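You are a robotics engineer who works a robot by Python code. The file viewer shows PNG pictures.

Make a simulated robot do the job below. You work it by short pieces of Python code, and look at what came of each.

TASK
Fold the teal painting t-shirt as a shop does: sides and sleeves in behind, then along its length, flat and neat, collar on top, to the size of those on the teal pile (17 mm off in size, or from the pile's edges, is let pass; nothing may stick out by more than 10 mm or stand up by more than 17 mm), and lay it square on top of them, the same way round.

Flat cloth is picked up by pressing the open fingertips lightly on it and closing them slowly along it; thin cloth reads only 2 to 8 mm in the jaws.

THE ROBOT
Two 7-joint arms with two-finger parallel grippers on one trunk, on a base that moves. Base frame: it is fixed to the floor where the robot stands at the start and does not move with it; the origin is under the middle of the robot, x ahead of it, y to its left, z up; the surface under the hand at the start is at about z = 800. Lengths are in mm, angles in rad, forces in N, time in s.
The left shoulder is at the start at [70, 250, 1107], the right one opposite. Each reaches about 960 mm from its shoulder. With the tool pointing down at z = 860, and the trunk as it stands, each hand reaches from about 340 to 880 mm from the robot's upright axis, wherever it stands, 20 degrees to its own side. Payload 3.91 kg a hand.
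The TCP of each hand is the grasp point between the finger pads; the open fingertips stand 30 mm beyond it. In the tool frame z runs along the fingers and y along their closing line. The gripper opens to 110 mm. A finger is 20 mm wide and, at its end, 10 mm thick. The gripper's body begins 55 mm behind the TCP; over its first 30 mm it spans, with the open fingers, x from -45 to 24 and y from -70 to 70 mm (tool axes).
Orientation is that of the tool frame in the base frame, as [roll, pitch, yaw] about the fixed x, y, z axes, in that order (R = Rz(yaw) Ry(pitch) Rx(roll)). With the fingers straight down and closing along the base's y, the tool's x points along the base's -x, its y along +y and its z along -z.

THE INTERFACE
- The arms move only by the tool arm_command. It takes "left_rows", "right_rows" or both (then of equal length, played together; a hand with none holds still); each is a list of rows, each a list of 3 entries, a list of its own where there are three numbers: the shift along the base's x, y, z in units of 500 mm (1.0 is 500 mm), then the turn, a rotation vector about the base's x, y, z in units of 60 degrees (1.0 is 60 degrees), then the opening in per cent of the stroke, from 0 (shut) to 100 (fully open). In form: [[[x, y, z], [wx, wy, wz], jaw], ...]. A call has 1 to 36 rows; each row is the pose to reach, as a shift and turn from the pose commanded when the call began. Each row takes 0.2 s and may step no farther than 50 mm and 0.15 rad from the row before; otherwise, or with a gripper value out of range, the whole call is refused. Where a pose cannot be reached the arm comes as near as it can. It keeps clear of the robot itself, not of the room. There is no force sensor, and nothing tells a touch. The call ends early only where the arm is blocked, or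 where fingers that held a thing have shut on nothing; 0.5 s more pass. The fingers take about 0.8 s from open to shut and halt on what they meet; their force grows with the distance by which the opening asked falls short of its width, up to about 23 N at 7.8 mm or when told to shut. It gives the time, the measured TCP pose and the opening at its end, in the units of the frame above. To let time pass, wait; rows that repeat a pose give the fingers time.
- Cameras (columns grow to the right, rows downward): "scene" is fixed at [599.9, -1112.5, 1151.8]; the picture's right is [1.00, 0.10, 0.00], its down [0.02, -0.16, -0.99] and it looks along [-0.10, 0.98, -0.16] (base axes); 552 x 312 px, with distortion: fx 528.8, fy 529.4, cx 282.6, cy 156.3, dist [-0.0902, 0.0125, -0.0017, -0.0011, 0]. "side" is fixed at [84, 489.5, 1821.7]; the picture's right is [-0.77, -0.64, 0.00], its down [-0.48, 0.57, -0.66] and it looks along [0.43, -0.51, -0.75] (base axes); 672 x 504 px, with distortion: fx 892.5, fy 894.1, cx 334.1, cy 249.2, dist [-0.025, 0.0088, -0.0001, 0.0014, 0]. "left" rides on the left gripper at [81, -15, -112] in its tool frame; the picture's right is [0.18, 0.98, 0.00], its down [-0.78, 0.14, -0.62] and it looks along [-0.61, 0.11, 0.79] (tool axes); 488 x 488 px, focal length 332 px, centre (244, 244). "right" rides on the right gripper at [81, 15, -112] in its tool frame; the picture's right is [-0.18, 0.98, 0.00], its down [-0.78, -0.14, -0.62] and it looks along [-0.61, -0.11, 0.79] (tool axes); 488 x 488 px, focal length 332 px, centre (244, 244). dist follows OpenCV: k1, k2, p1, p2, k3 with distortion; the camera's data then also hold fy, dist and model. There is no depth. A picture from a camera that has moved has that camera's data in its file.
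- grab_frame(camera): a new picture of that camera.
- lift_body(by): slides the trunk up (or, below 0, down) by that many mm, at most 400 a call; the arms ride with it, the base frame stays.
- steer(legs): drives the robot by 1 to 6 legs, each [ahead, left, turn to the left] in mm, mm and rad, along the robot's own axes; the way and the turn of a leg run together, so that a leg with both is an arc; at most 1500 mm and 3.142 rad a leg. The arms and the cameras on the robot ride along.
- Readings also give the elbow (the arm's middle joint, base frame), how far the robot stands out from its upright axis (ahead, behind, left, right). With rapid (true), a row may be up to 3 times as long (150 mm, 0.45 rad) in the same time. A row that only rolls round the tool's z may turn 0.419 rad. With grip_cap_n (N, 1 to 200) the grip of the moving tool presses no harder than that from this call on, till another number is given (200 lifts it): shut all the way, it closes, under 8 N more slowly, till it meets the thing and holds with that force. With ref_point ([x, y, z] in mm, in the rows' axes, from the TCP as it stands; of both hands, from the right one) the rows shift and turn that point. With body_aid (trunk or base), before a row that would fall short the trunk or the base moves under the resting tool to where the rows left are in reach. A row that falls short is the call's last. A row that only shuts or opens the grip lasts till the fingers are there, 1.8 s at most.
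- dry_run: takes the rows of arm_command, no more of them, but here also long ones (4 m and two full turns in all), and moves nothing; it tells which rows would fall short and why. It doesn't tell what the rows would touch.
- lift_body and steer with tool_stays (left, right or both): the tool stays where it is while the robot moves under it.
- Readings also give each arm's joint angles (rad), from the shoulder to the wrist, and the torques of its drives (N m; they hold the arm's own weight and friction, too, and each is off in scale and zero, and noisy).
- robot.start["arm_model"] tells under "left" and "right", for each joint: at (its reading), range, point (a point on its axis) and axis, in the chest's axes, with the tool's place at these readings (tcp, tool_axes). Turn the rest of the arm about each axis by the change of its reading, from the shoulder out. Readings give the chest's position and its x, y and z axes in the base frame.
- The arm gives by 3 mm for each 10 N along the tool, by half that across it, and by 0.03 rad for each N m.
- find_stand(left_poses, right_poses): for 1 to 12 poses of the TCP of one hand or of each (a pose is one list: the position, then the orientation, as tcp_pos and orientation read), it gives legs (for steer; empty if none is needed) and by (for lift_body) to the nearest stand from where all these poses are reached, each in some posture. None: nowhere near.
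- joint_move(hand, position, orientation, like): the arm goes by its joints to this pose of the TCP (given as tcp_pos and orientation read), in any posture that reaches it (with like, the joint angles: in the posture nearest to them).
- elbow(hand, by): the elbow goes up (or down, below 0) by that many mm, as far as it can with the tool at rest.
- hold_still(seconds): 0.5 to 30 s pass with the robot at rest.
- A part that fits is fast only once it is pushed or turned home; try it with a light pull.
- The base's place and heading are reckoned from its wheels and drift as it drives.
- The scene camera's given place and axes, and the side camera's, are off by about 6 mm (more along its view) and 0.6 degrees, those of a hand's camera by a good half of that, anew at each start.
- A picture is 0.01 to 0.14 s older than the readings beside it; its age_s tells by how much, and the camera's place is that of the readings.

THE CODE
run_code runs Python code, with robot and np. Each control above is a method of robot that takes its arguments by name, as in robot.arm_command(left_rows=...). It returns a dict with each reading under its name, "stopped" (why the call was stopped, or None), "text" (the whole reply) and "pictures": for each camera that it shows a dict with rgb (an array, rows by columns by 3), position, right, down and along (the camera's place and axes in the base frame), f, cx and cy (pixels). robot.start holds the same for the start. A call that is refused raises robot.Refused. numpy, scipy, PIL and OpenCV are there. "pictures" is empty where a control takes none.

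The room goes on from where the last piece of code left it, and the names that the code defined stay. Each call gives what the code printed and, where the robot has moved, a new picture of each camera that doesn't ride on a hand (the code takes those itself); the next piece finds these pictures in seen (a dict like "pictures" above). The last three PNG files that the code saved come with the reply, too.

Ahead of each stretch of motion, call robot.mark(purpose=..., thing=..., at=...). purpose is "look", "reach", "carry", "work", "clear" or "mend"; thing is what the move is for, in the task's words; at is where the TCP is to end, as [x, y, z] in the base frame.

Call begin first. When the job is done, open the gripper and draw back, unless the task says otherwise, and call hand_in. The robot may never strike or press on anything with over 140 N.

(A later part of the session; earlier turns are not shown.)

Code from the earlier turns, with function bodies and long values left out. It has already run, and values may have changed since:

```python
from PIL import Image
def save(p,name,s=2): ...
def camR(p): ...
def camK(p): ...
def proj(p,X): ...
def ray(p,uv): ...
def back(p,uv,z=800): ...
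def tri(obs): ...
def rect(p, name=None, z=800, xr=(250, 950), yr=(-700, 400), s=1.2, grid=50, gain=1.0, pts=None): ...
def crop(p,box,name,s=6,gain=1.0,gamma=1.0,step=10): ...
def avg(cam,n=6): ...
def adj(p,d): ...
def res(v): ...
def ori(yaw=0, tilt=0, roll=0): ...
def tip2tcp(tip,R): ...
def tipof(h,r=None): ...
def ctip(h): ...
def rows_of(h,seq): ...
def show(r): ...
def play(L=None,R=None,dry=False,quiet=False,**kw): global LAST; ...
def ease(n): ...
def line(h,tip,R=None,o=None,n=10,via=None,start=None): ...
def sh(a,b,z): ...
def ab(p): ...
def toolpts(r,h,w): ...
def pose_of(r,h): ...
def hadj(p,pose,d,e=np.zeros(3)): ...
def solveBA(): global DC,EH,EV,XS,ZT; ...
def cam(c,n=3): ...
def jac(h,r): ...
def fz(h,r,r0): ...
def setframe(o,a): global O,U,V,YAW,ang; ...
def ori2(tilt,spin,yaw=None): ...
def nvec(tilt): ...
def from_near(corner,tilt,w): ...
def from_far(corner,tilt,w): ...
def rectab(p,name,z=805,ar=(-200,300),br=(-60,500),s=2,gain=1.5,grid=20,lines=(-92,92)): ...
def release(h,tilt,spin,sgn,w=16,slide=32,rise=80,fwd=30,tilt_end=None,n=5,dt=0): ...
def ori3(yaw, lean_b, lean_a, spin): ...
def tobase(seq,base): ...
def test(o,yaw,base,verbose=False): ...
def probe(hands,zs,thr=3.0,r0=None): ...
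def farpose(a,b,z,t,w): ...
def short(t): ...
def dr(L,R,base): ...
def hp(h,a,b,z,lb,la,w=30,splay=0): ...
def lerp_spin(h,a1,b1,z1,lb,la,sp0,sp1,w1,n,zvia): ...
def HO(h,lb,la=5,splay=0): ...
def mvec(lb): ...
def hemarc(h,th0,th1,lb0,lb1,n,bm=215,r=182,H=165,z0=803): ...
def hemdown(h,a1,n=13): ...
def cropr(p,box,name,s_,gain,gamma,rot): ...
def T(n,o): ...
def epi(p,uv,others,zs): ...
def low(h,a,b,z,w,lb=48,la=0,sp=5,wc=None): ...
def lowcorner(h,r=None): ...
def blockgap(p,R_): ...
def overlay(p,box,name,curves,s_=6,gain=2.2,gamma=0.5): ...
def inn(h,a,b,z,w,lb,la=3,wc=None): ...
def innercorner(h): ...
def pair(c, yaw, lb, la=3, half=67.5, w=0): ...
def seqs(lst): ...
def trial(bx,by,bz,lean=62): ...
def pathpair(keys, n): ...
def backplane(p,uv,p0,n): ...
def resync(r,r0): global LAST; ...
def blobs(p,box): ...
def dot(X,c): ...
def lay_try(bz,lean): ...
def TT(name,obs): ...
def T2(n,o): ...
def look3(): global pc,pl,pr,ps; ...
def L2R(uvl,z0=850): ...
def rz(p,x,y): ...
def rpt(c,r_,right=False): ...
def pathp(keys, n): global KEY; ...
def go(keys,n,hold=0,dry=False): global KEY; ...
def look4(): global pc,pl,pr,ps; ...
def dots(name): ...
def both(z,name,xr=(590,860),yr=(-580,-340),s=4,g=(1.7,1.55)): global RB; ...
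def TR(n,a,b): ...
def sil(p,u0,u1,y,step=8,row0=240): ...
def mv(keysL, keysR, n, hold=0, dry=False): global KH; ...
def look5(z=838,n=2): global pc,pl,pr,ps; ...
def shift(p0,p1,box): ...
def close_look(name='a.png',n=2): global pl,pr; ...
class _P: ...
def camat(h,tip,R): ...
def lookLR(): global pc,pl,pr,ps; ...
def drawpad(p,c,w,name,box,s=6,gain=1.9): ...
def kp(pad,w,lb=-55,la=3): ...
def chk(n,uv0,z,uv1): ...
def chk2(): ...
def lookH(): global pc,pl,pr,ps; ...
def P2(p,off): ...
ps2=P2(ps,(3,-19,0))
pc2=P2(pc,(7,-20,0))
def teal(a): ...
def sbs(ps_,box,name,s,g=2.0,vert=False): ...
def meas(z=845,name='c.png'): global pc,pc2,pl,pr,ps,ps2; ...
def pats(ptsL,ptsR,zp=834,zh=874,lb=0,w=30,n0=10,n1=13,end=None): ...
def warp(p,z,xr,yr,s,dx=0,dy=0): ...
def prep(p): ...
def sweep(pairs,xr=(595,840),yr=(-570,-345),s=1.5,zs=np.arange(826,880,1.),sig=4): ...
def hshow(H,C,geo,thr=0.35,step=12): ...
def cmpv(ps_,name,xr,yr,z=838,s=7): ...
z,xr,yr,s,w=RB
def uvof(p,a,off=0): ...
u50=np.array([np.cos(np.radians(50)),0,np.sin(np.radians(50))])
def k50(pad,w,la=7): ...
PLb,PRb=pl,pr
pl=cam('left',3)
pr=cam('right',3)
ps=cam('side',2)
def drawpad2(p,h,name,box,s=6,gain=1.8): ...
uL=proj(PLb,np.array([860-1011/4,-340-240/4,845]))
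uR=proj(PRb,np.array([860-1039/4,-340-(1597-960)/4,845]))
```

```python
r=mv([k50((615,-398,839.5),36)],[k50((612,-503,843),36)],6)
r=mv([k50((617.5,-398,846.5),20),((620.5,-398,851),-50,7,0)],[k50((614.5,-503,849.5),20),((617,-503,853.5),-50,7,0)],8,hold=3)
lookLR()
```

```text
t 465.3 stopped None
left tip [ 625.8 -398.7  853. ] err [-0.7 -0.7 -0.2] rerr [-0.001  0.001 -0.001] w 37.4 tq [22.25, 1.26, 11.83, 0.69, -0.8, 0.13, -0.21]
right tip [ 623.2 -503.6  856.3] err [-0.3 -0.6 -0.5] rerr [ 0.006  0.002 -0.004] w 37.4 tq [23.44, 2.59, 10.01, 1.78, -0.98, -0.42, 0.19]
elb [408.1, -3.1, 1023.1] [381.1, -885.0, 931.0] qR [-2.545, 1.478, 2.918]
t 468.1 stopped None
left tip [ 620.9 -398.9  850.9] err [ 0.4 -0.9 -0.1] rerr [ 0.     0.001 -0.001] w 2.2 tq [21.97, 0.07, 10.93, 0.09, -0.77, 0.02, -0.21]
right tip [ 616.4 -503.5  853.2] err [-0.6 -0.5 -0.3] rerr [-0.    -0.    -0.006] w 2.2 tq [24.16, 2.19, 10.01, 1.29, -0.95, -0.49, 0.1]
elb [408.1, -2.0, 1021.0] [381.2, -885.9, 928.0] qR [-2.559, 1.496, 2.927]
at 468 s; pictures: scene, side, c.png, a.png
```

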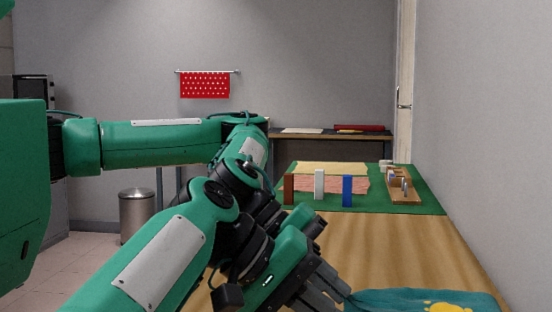

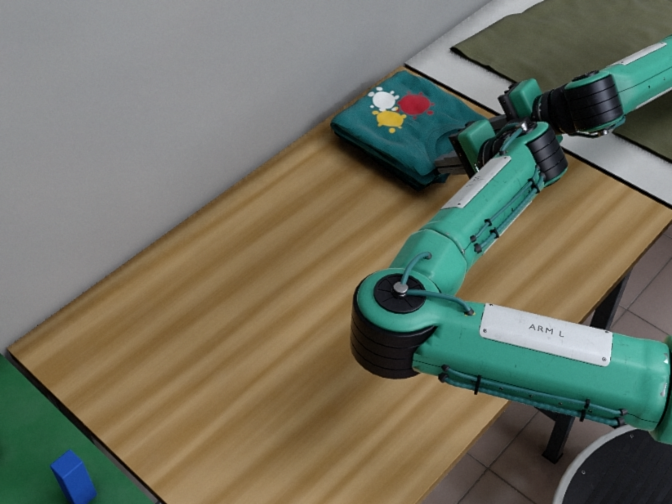

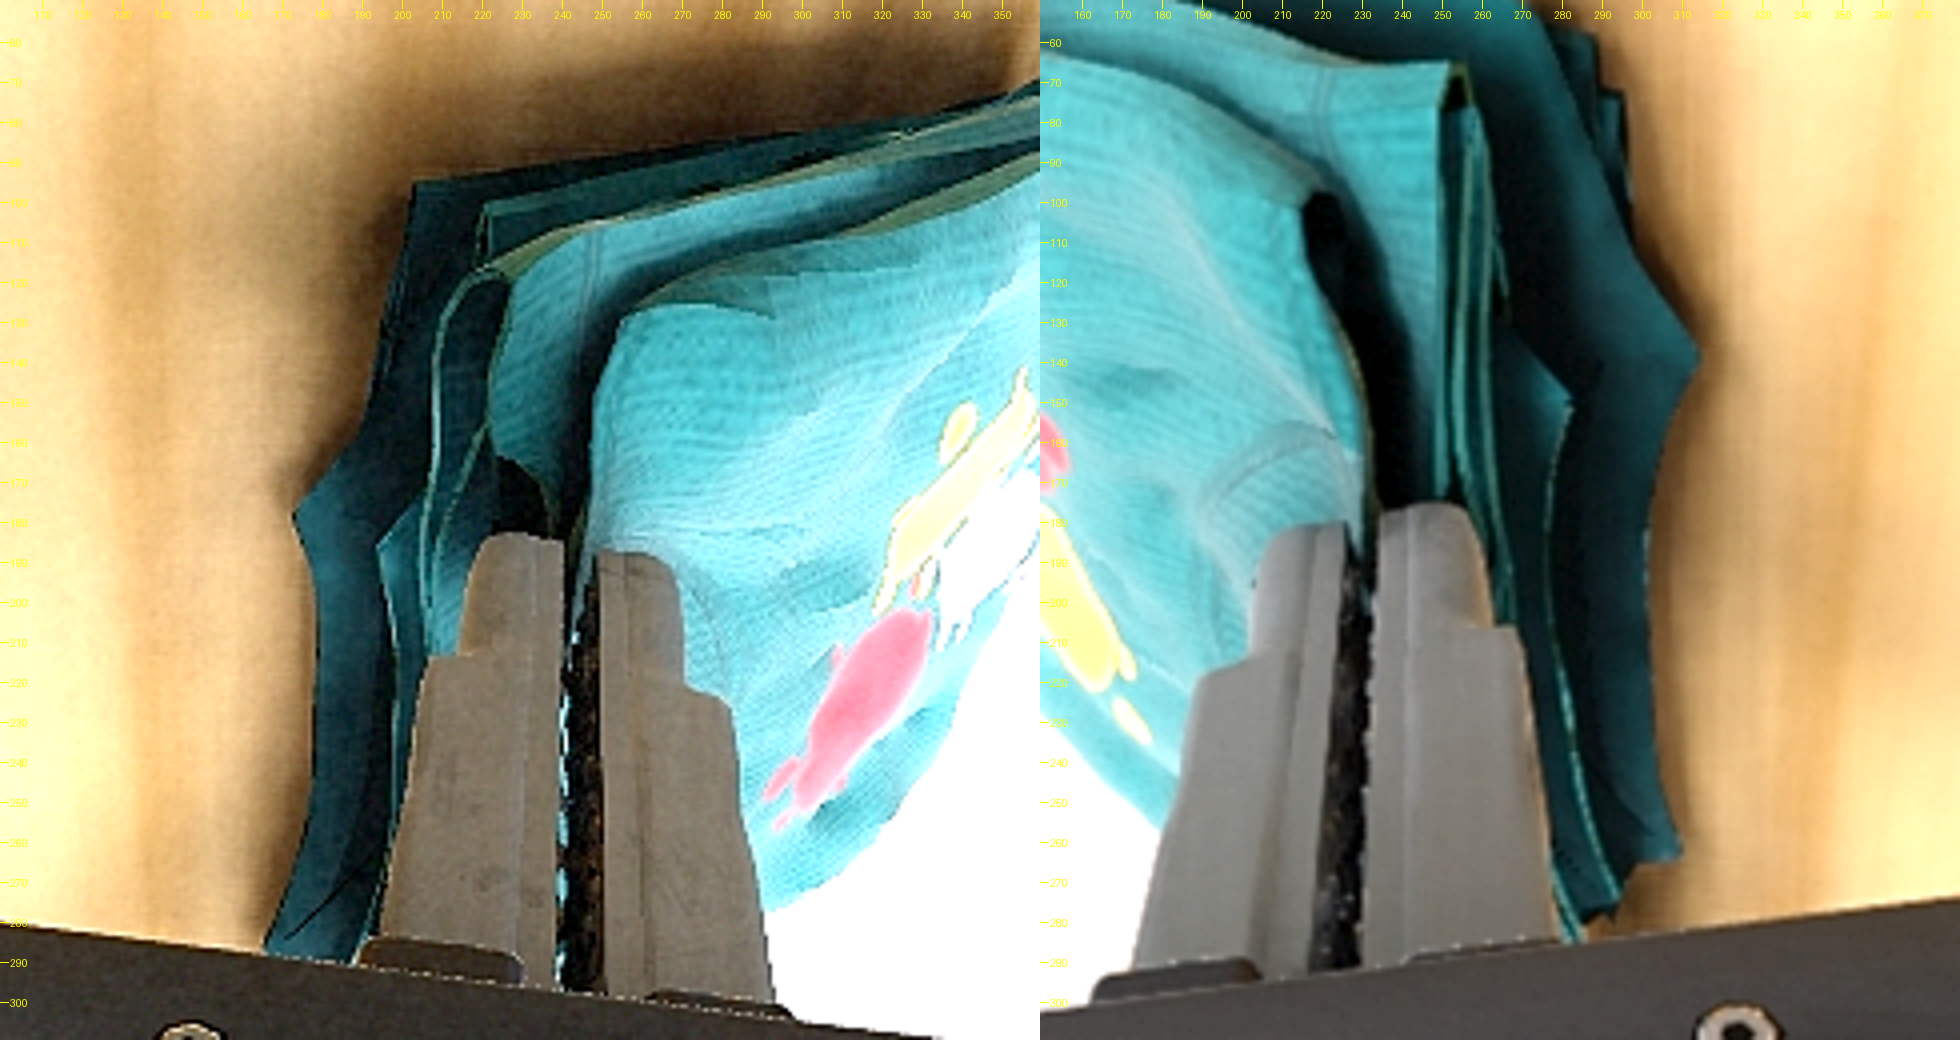

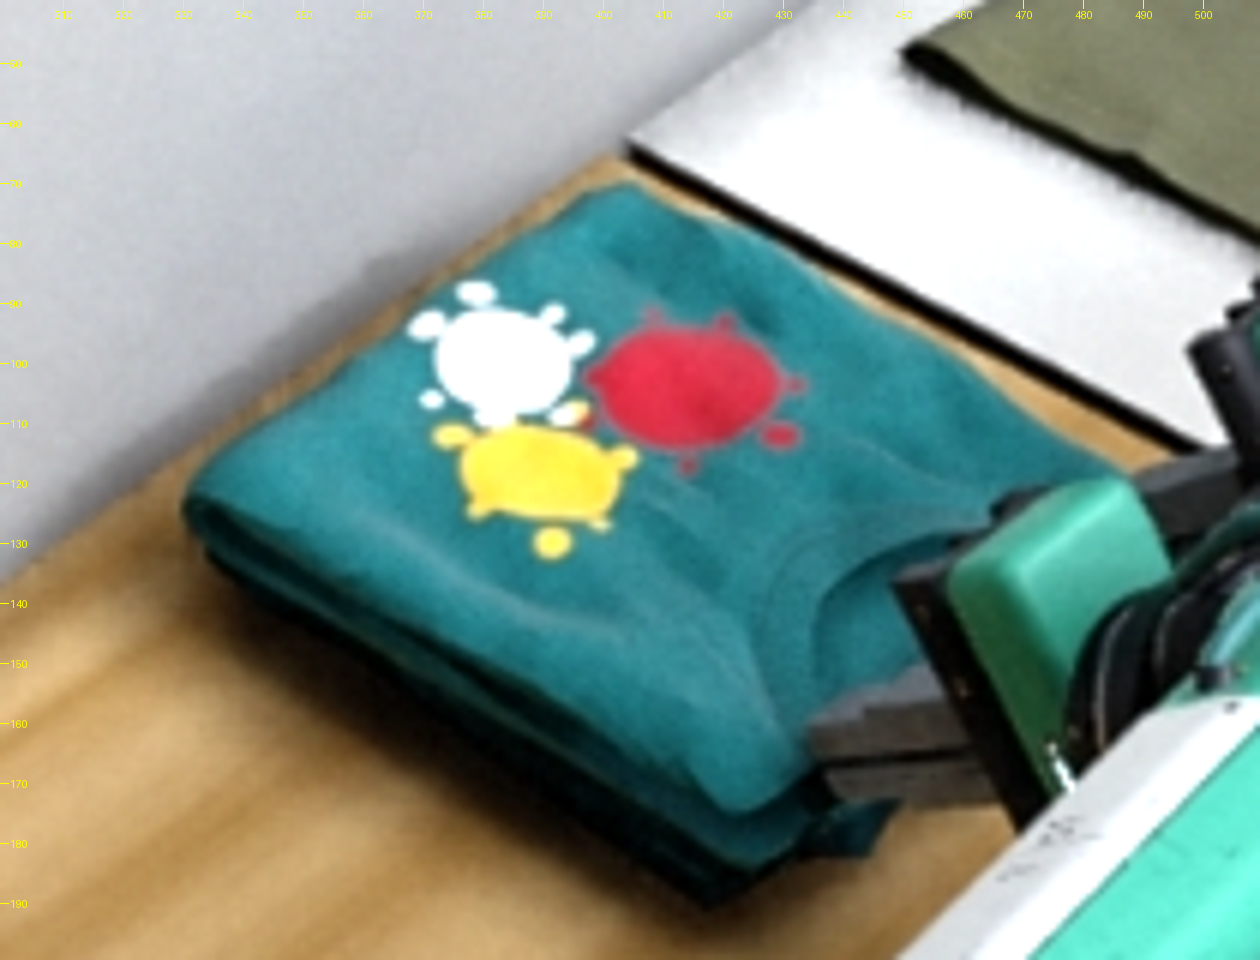

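```python
robot.mark(purpose="work",thing="teal painting t-shirt, draw the top half over the hem",at=[580,-398,882])
sA=ps;lA,rA=pl,pr
r=mv([((616,-398,866),-50,7,0),((603,-398,864),-50,7,0)],[((613,-504,868),-50,7,0),((602,-504,866),-50,7,0)],10,hold=1)
lookLR()
sbs([sA,ps],(320,60,460,200),'b.png',7,1.8)
```

```text
t 470.6 stopped None
left tip [ 603.3 -399.6  863.6] err [ 0.3 -1.6 -0.4] rerr [ 0.     0.001 -0.001] w 2.2 tq [21.44, 0.64, 10.86, -0.23, -0.68, 0.1, -0.23]
right tip [ 601.9 -504.4  865.4] err [-0.1 -0.4 -0.6] rerr [ 0.    -0.001 -0.004] w 2.2 tq [22.81, 3.0, 9.85, 1.51, -0.95, -0.48, 0.12]
elb [406.9, -1.0, 1027.0] [380.2, -887.0, 932.0] qR [-2.539, 1.539, 2.936]
at 471 s; pictures: scene, side, c.png, a.png, b.png
```

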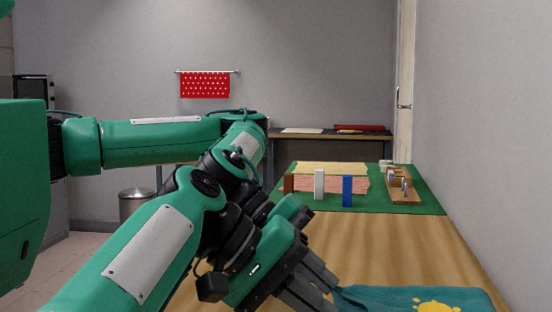

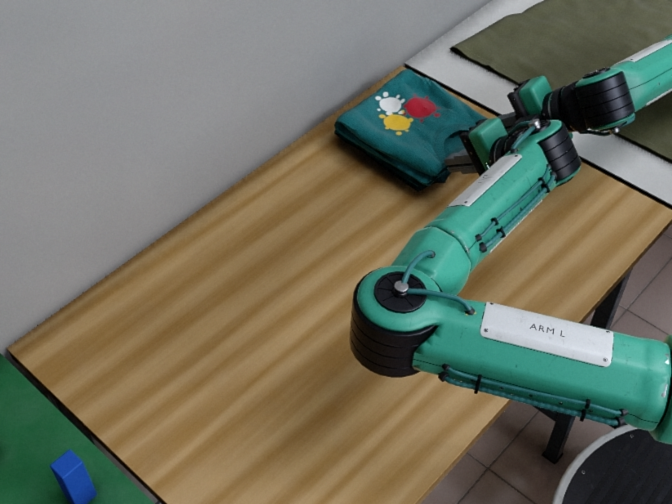

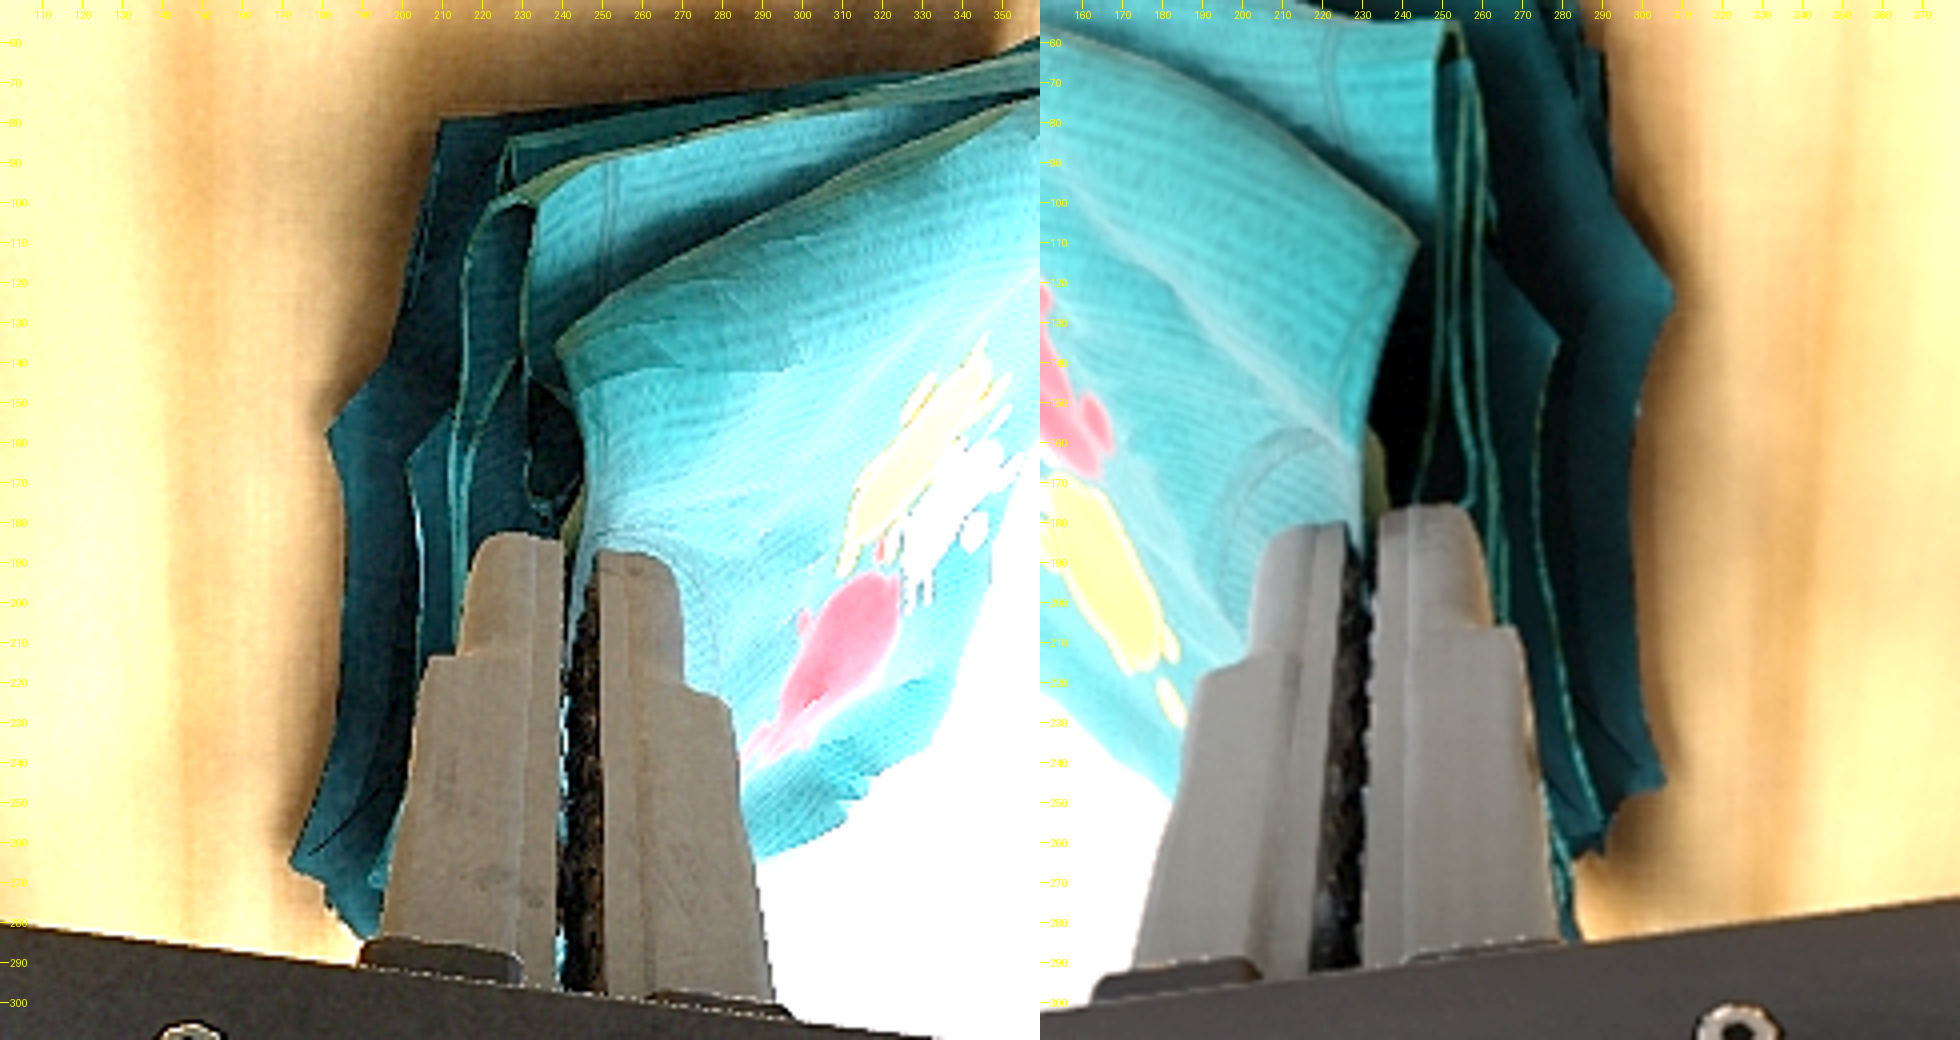

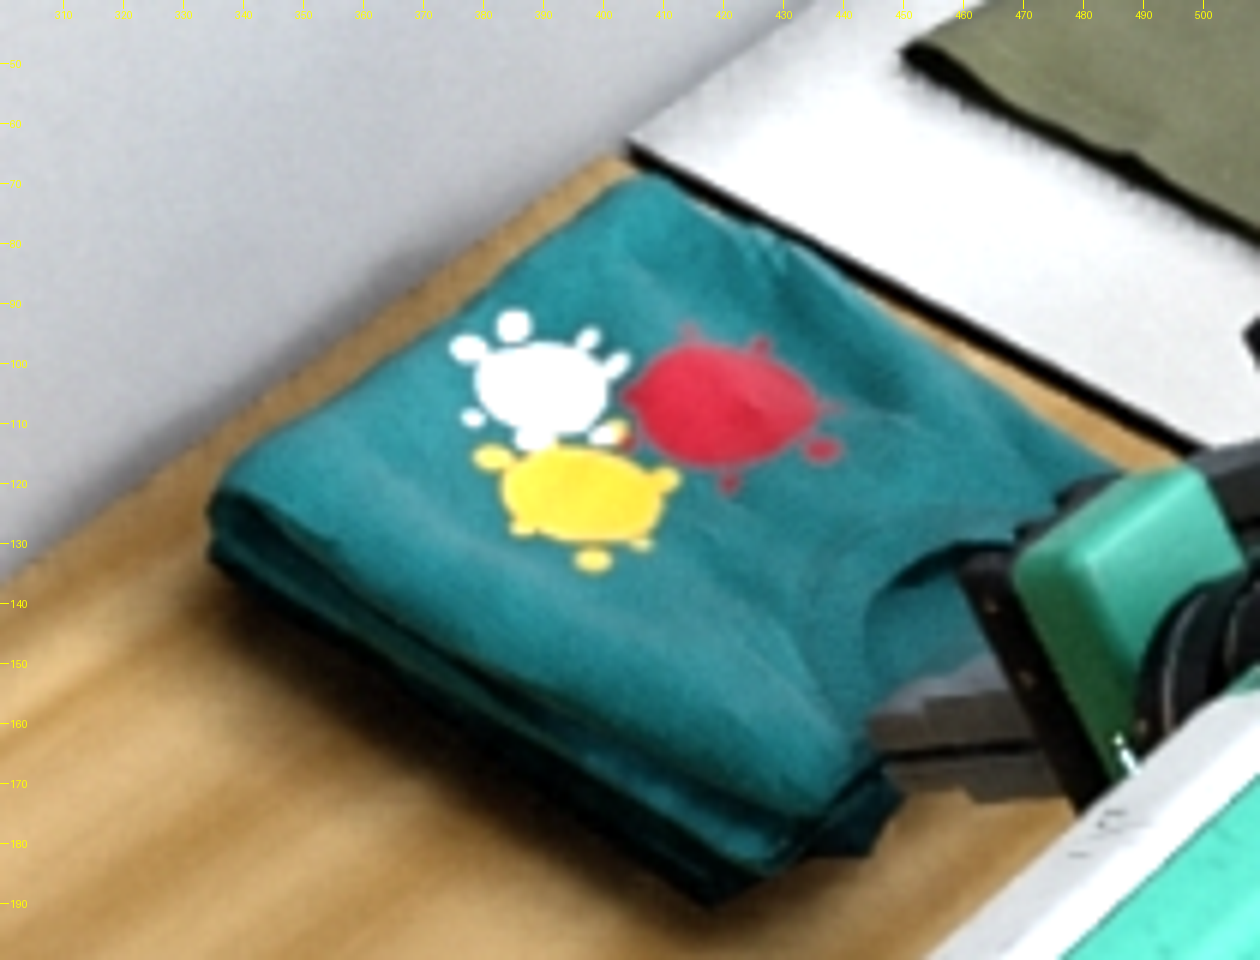

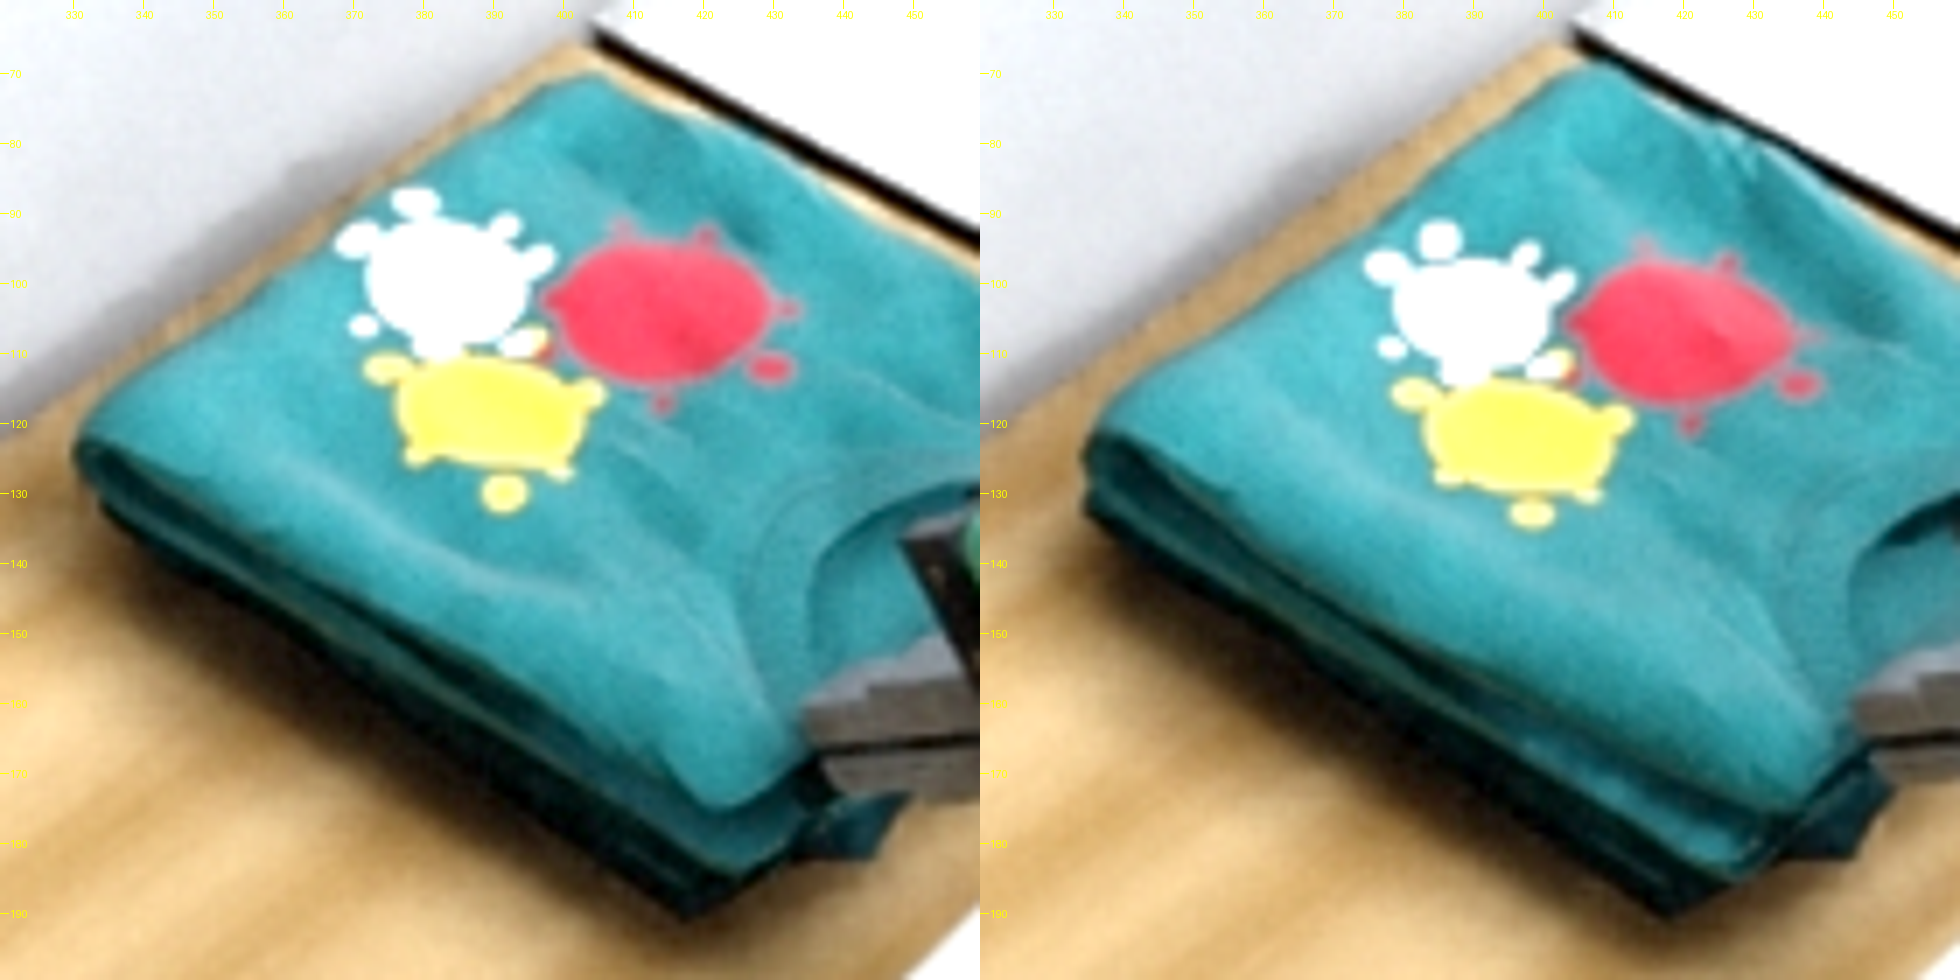

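```python
cL=np.array([599.5,-395,851.]);cR=np.array([599.5,-507,852.])
r=mv([(cL,-50,7,0)],[(cR,-50,7,0)],5)
robot.mark(purpose="clear",thing="teal painting t-shirt, collar tips",at=[560,-395,890])
r=mv([k50(cL-2*u50,30),k50(cL+[-24,0,-2],34),k50(cL+[-30,0,20],34)],[k50(cR-2*u50,30),k50(cR+[-24,0,-2],34),k50(cR+[-30,0,20],34)],13,hold=1)
lookLR()
sbs([sA,ps],(320,60,460,200),'b.png',7,1.8)
```

```text
t 472.0 stopped None
left tip [ 599.5 -396.4  850.9] err [ 0.  -1.4 -0.1] rerr [ 0.     0.001 -0.002] w 2.2 tq [20.68, 1.44, 10.82, 0.49, -0.8, -0.03, -0.07]
right tip [ 598.9 -507.8  851.8] err [-0.6 -0.8 -0.2] rerr [ 0.    -0.002 -0.006] w 2.2 tq [22.44, 3.28, 9.44, 1.35, -1.04, -0.5, 0.14]
elb [406.1, 2.0, 1018.9] [376.0, -892.0, 926.8] qR [-2.567, 1.522, 2.951]
t 475.3 stopped None
left tip [ 580.  -396.3  883.7] err [-0.4 -1.3 -0.3] rerr [ 0.001  0.001 -0.   ] w 33.3 tq [22.24, 1.46, 11.4, -0.65, -0.7, 0.07, -0.2]
right tip [ 580.1 -507.5  883.9] err [-0.3 -0.5 -1.1] rerr [ 0.002 -0.001 -0.004] w 33.3 tq [23.27, 2.39, 9.9, 0.43, -0.89, -0.42, 0.1]
elb [404.9, 3.1, 1041.0] [380.0, -892.0, 946.1] qR [-2.505, 1.587, 2.967]
at 475 s; pictures: scene, side, c.png, a.png, b.png
```

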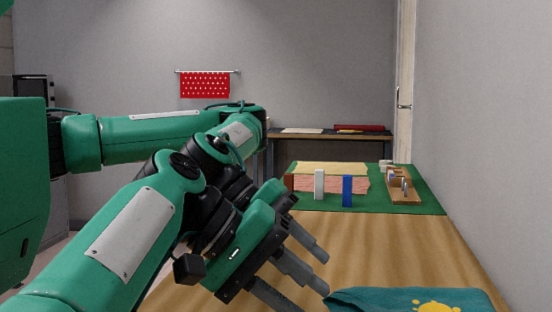

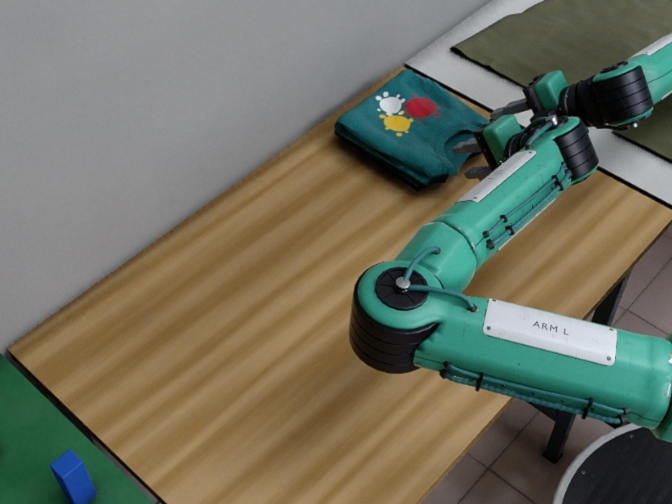

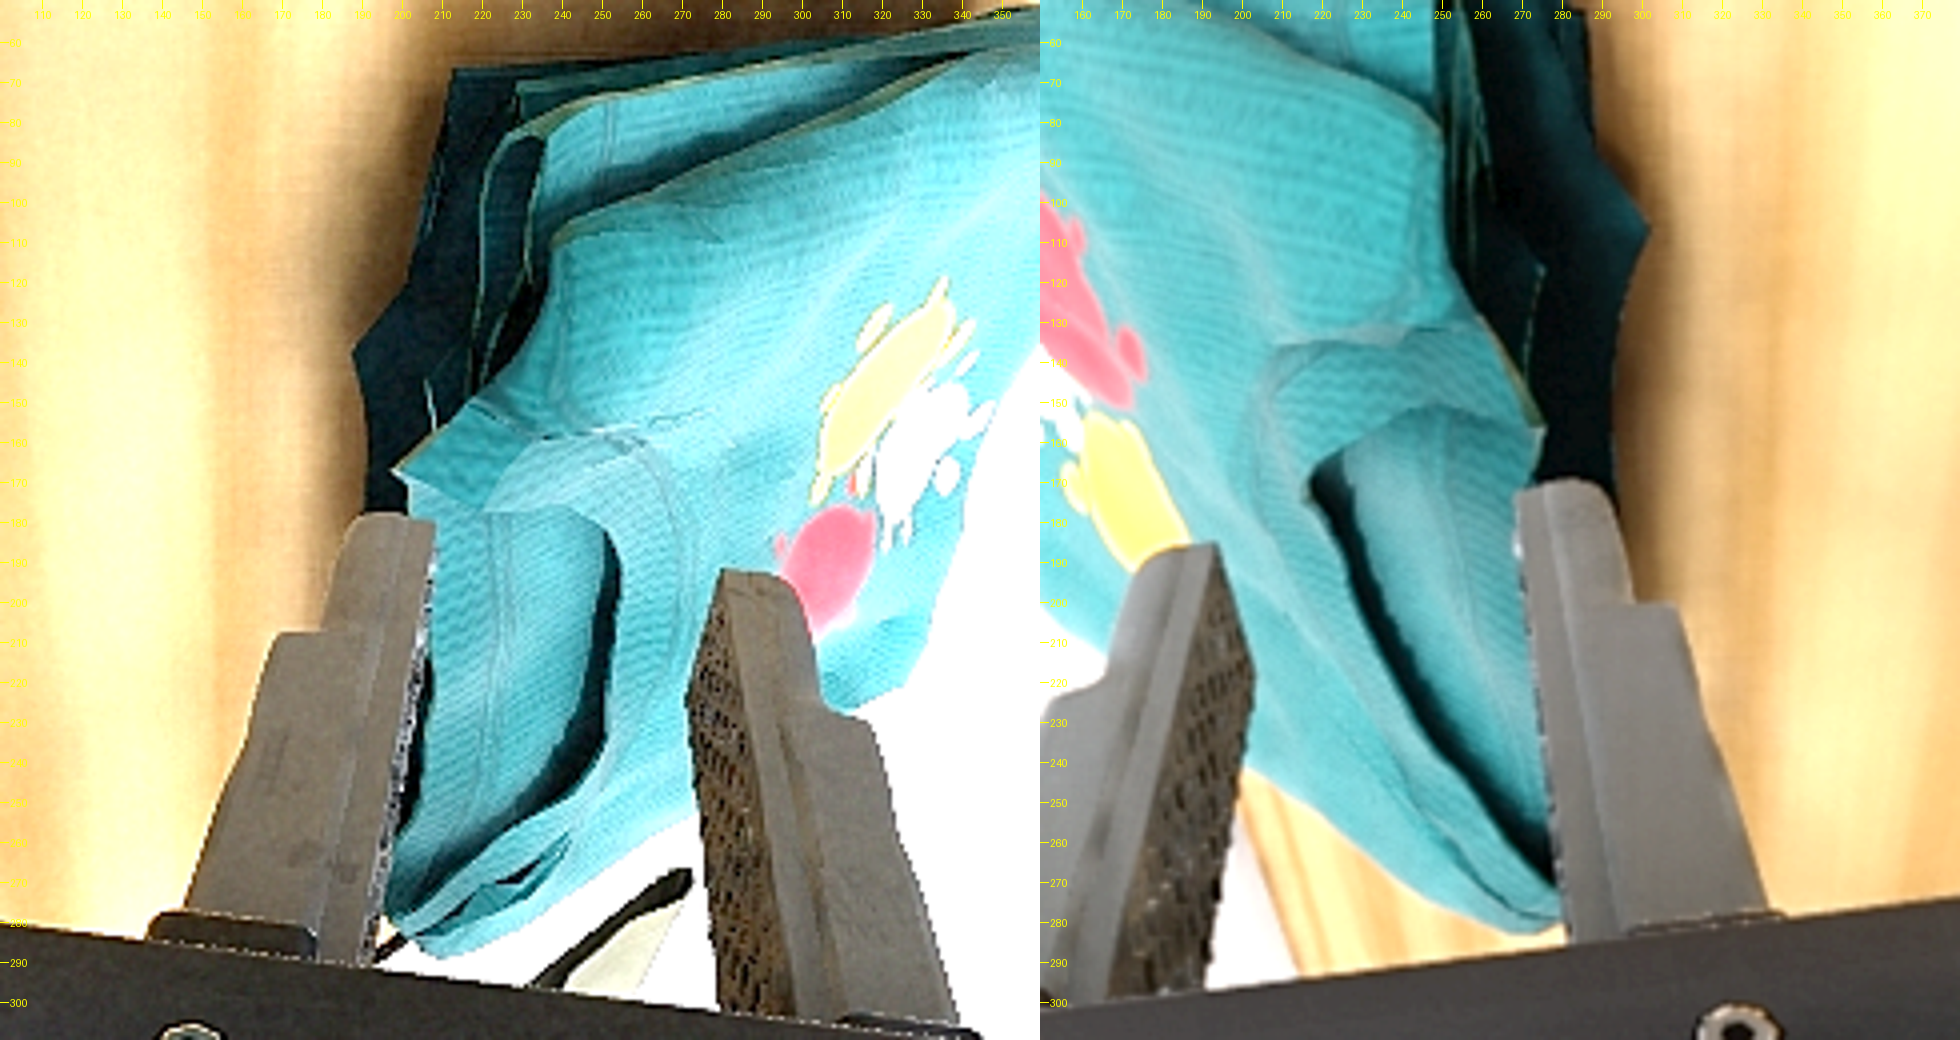

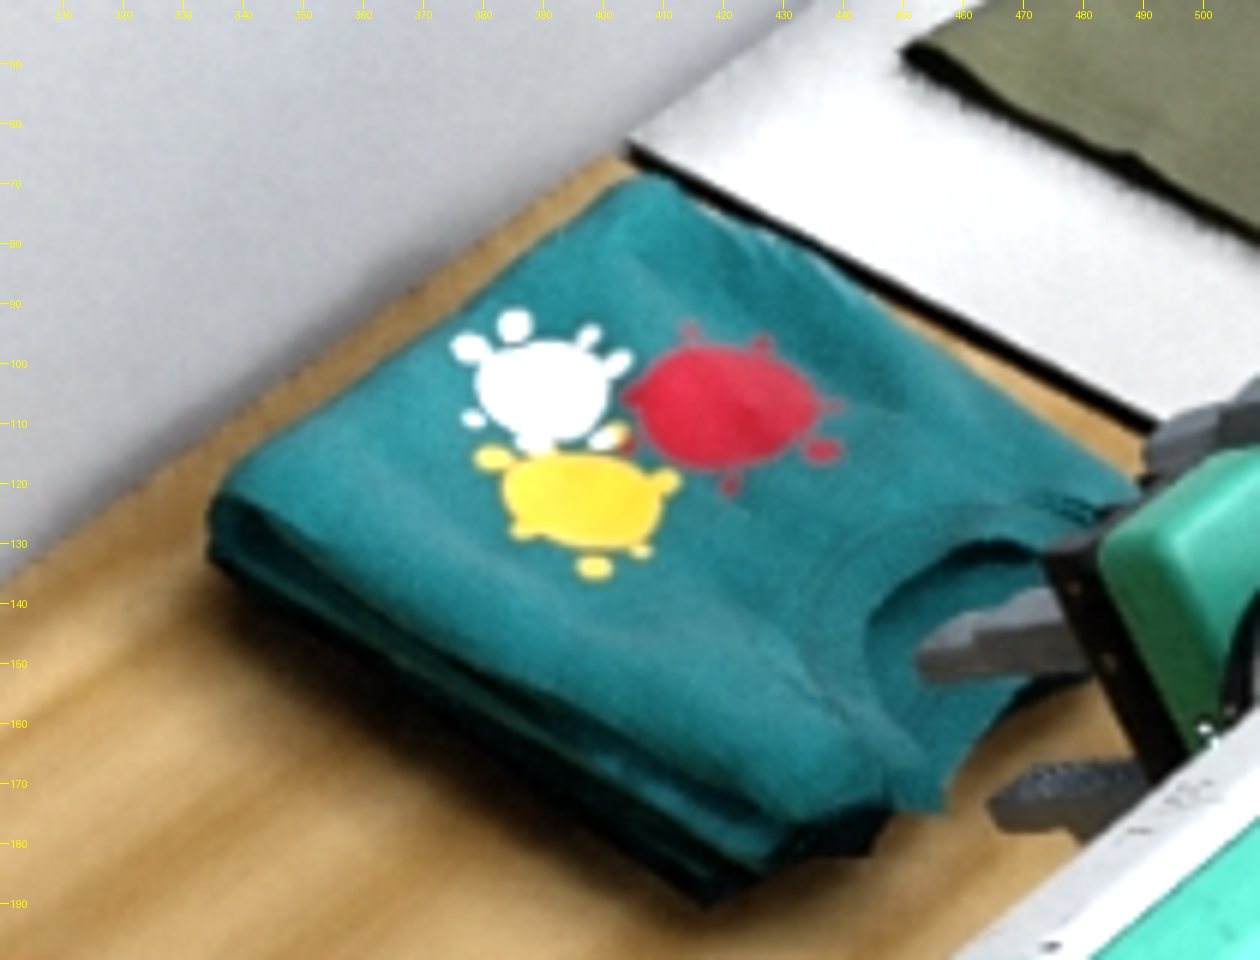

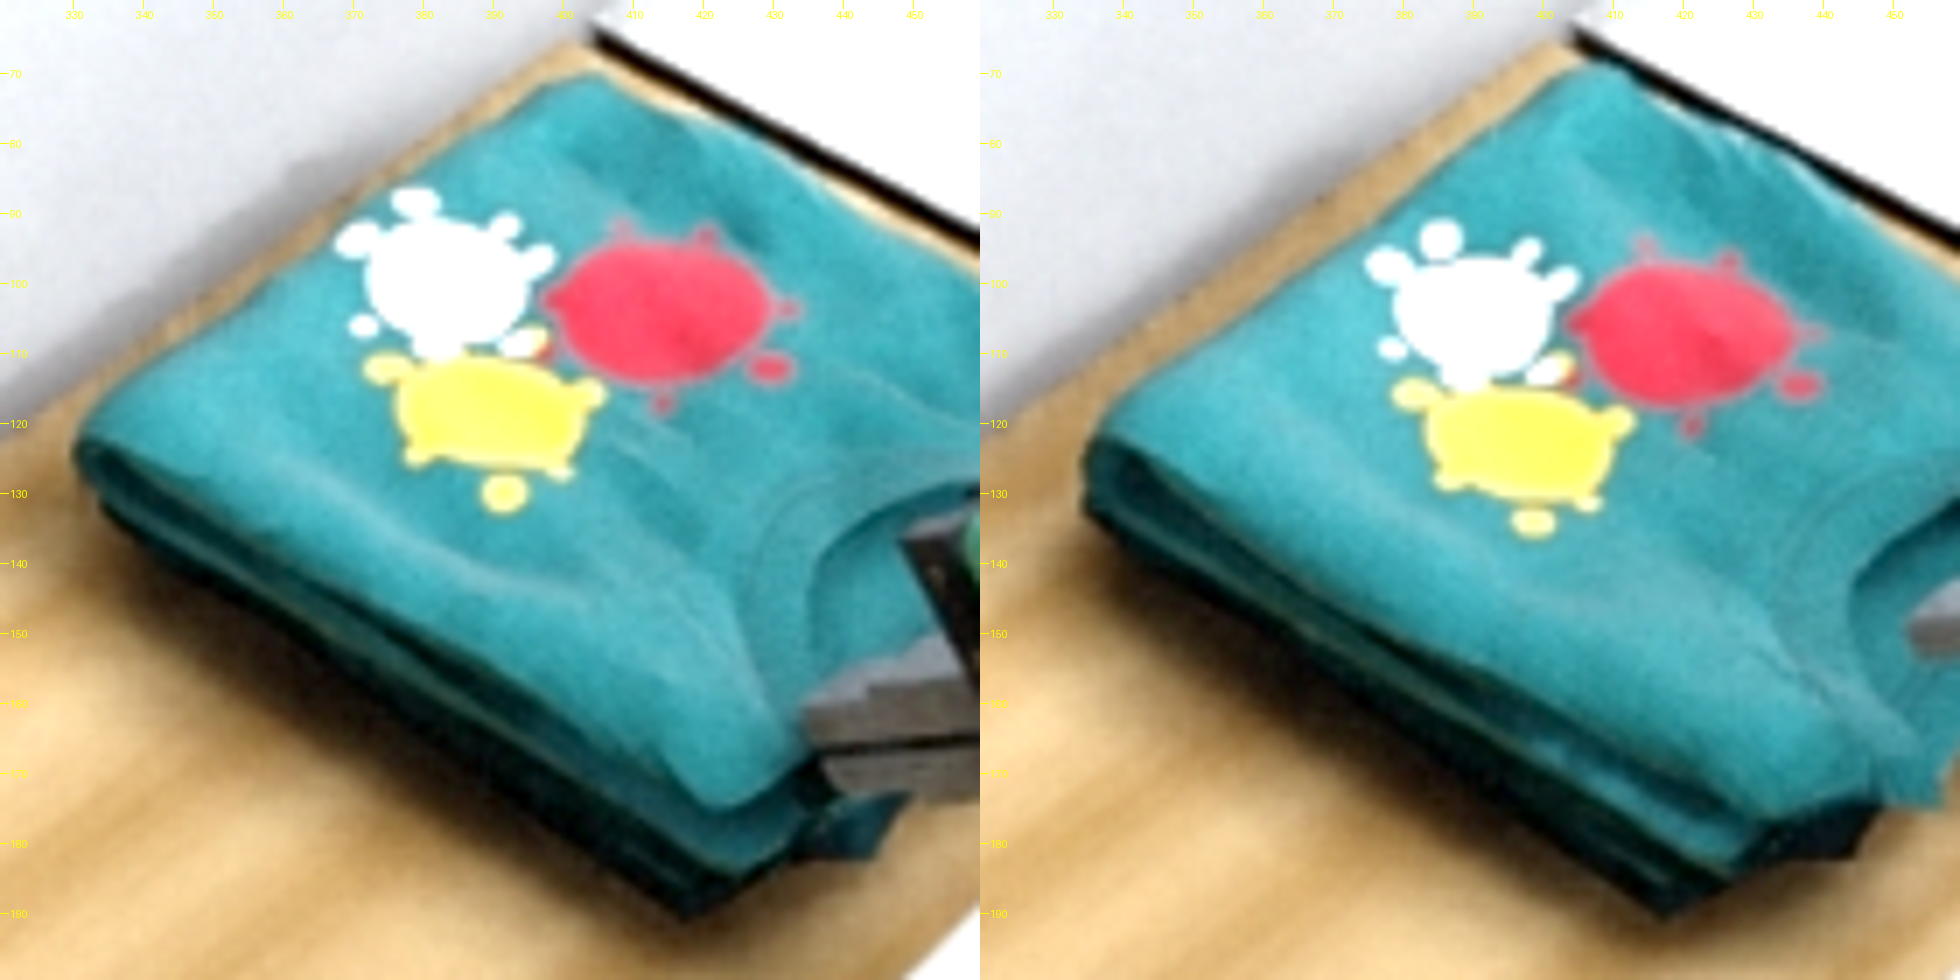

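```python
robot.mark(purpose="work",thing="teal painting t-shirt, press the fold and square it on the pile",at=[800,-398,860])
r0=mv([((640,-394,925),-42,4,24),((760,-396,905),-28,0,6),((799,-398,874),-25,0,0)],[((638,-514,925),-42,4,24),((756,-518,905),-28,0,6),((792,-517,874),-25,0,0)],18)
sA=cam('side',3);cA=cam('scene',3)
r=mv([((800,-398,834),-25,0,0),((814,-398,832.5),-25,0,0)],[((793,-517,834),-25,0,0),((807,-517,832.5),-25,0,0)],14,hold=1)
print(fz('left',r,r0),fz('right',r,r0))
sB=cam('side',3);cB=cam('scene',3);pl=cam('left',2);pr=cam('right',2)
sbs([sA,sB],(440,90,510,175),'a.png',12)
sbs([cA,cB],(310,270,430,312),'b.png',10,1.7,True)
Image.fromarray(np.hstack([pl['rgb'][:320],pr['rgb'][:320]])).point(lambda v:min(255,int(255*(v*1.7/255)**0.8))).resize((1952,640),Image.BICUBIC).save('c.png')
```

```text
t 479.3 stopped None
left tip [ 798.5 -399.5  873.6] err [-0.5 -1.5 -0.4] rerr [-0.    -0.002  0.   ] w 0.0 tq [29.48, 1.96, 8.86, -0.39, -0.49, 0.29, -0.18]
right tip [ 791.9 -517.6  872.6] err [-0.1 -0.6 -1.4] rerr [-0.003 -0.    -0.005] w 0.0 tq [31.93, 2.21, 9.07, 1.94, -0.7, -0.61, 0.2]
elb [442.9, -132.0, 1044.1] [439.0, -769.9, 988.9] qR [-2.091, 1.525, 2.395]
t 482.4 stopped None
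left tip [ 813.1 -399.4  833.3] err [-0.9 -1.4  0.8] rerr [-0.    -0.     0.002] w 0.0 tq [27.17, 0.98, 8.48, 0.18, -0.44, 0.32, -0.21]
right tip [ 806.2 -518.3  833. ] err [-0.8 -1.3  0.5] rerr [-0.001 -0.    -0.005] w 0.0 tq [30.54, 1.6, 7.9, 1.41, -0.63, -0.57, 0.14]
elb [445.9, -144.0, 1024.1] [440.0, -762.9, 971.7] qR [-2.121, 1.452, 2.374]
2.786073917076199 2.1659467778430477
at 488 s; pictures: scene, side, a.png, b.png, c.png
```

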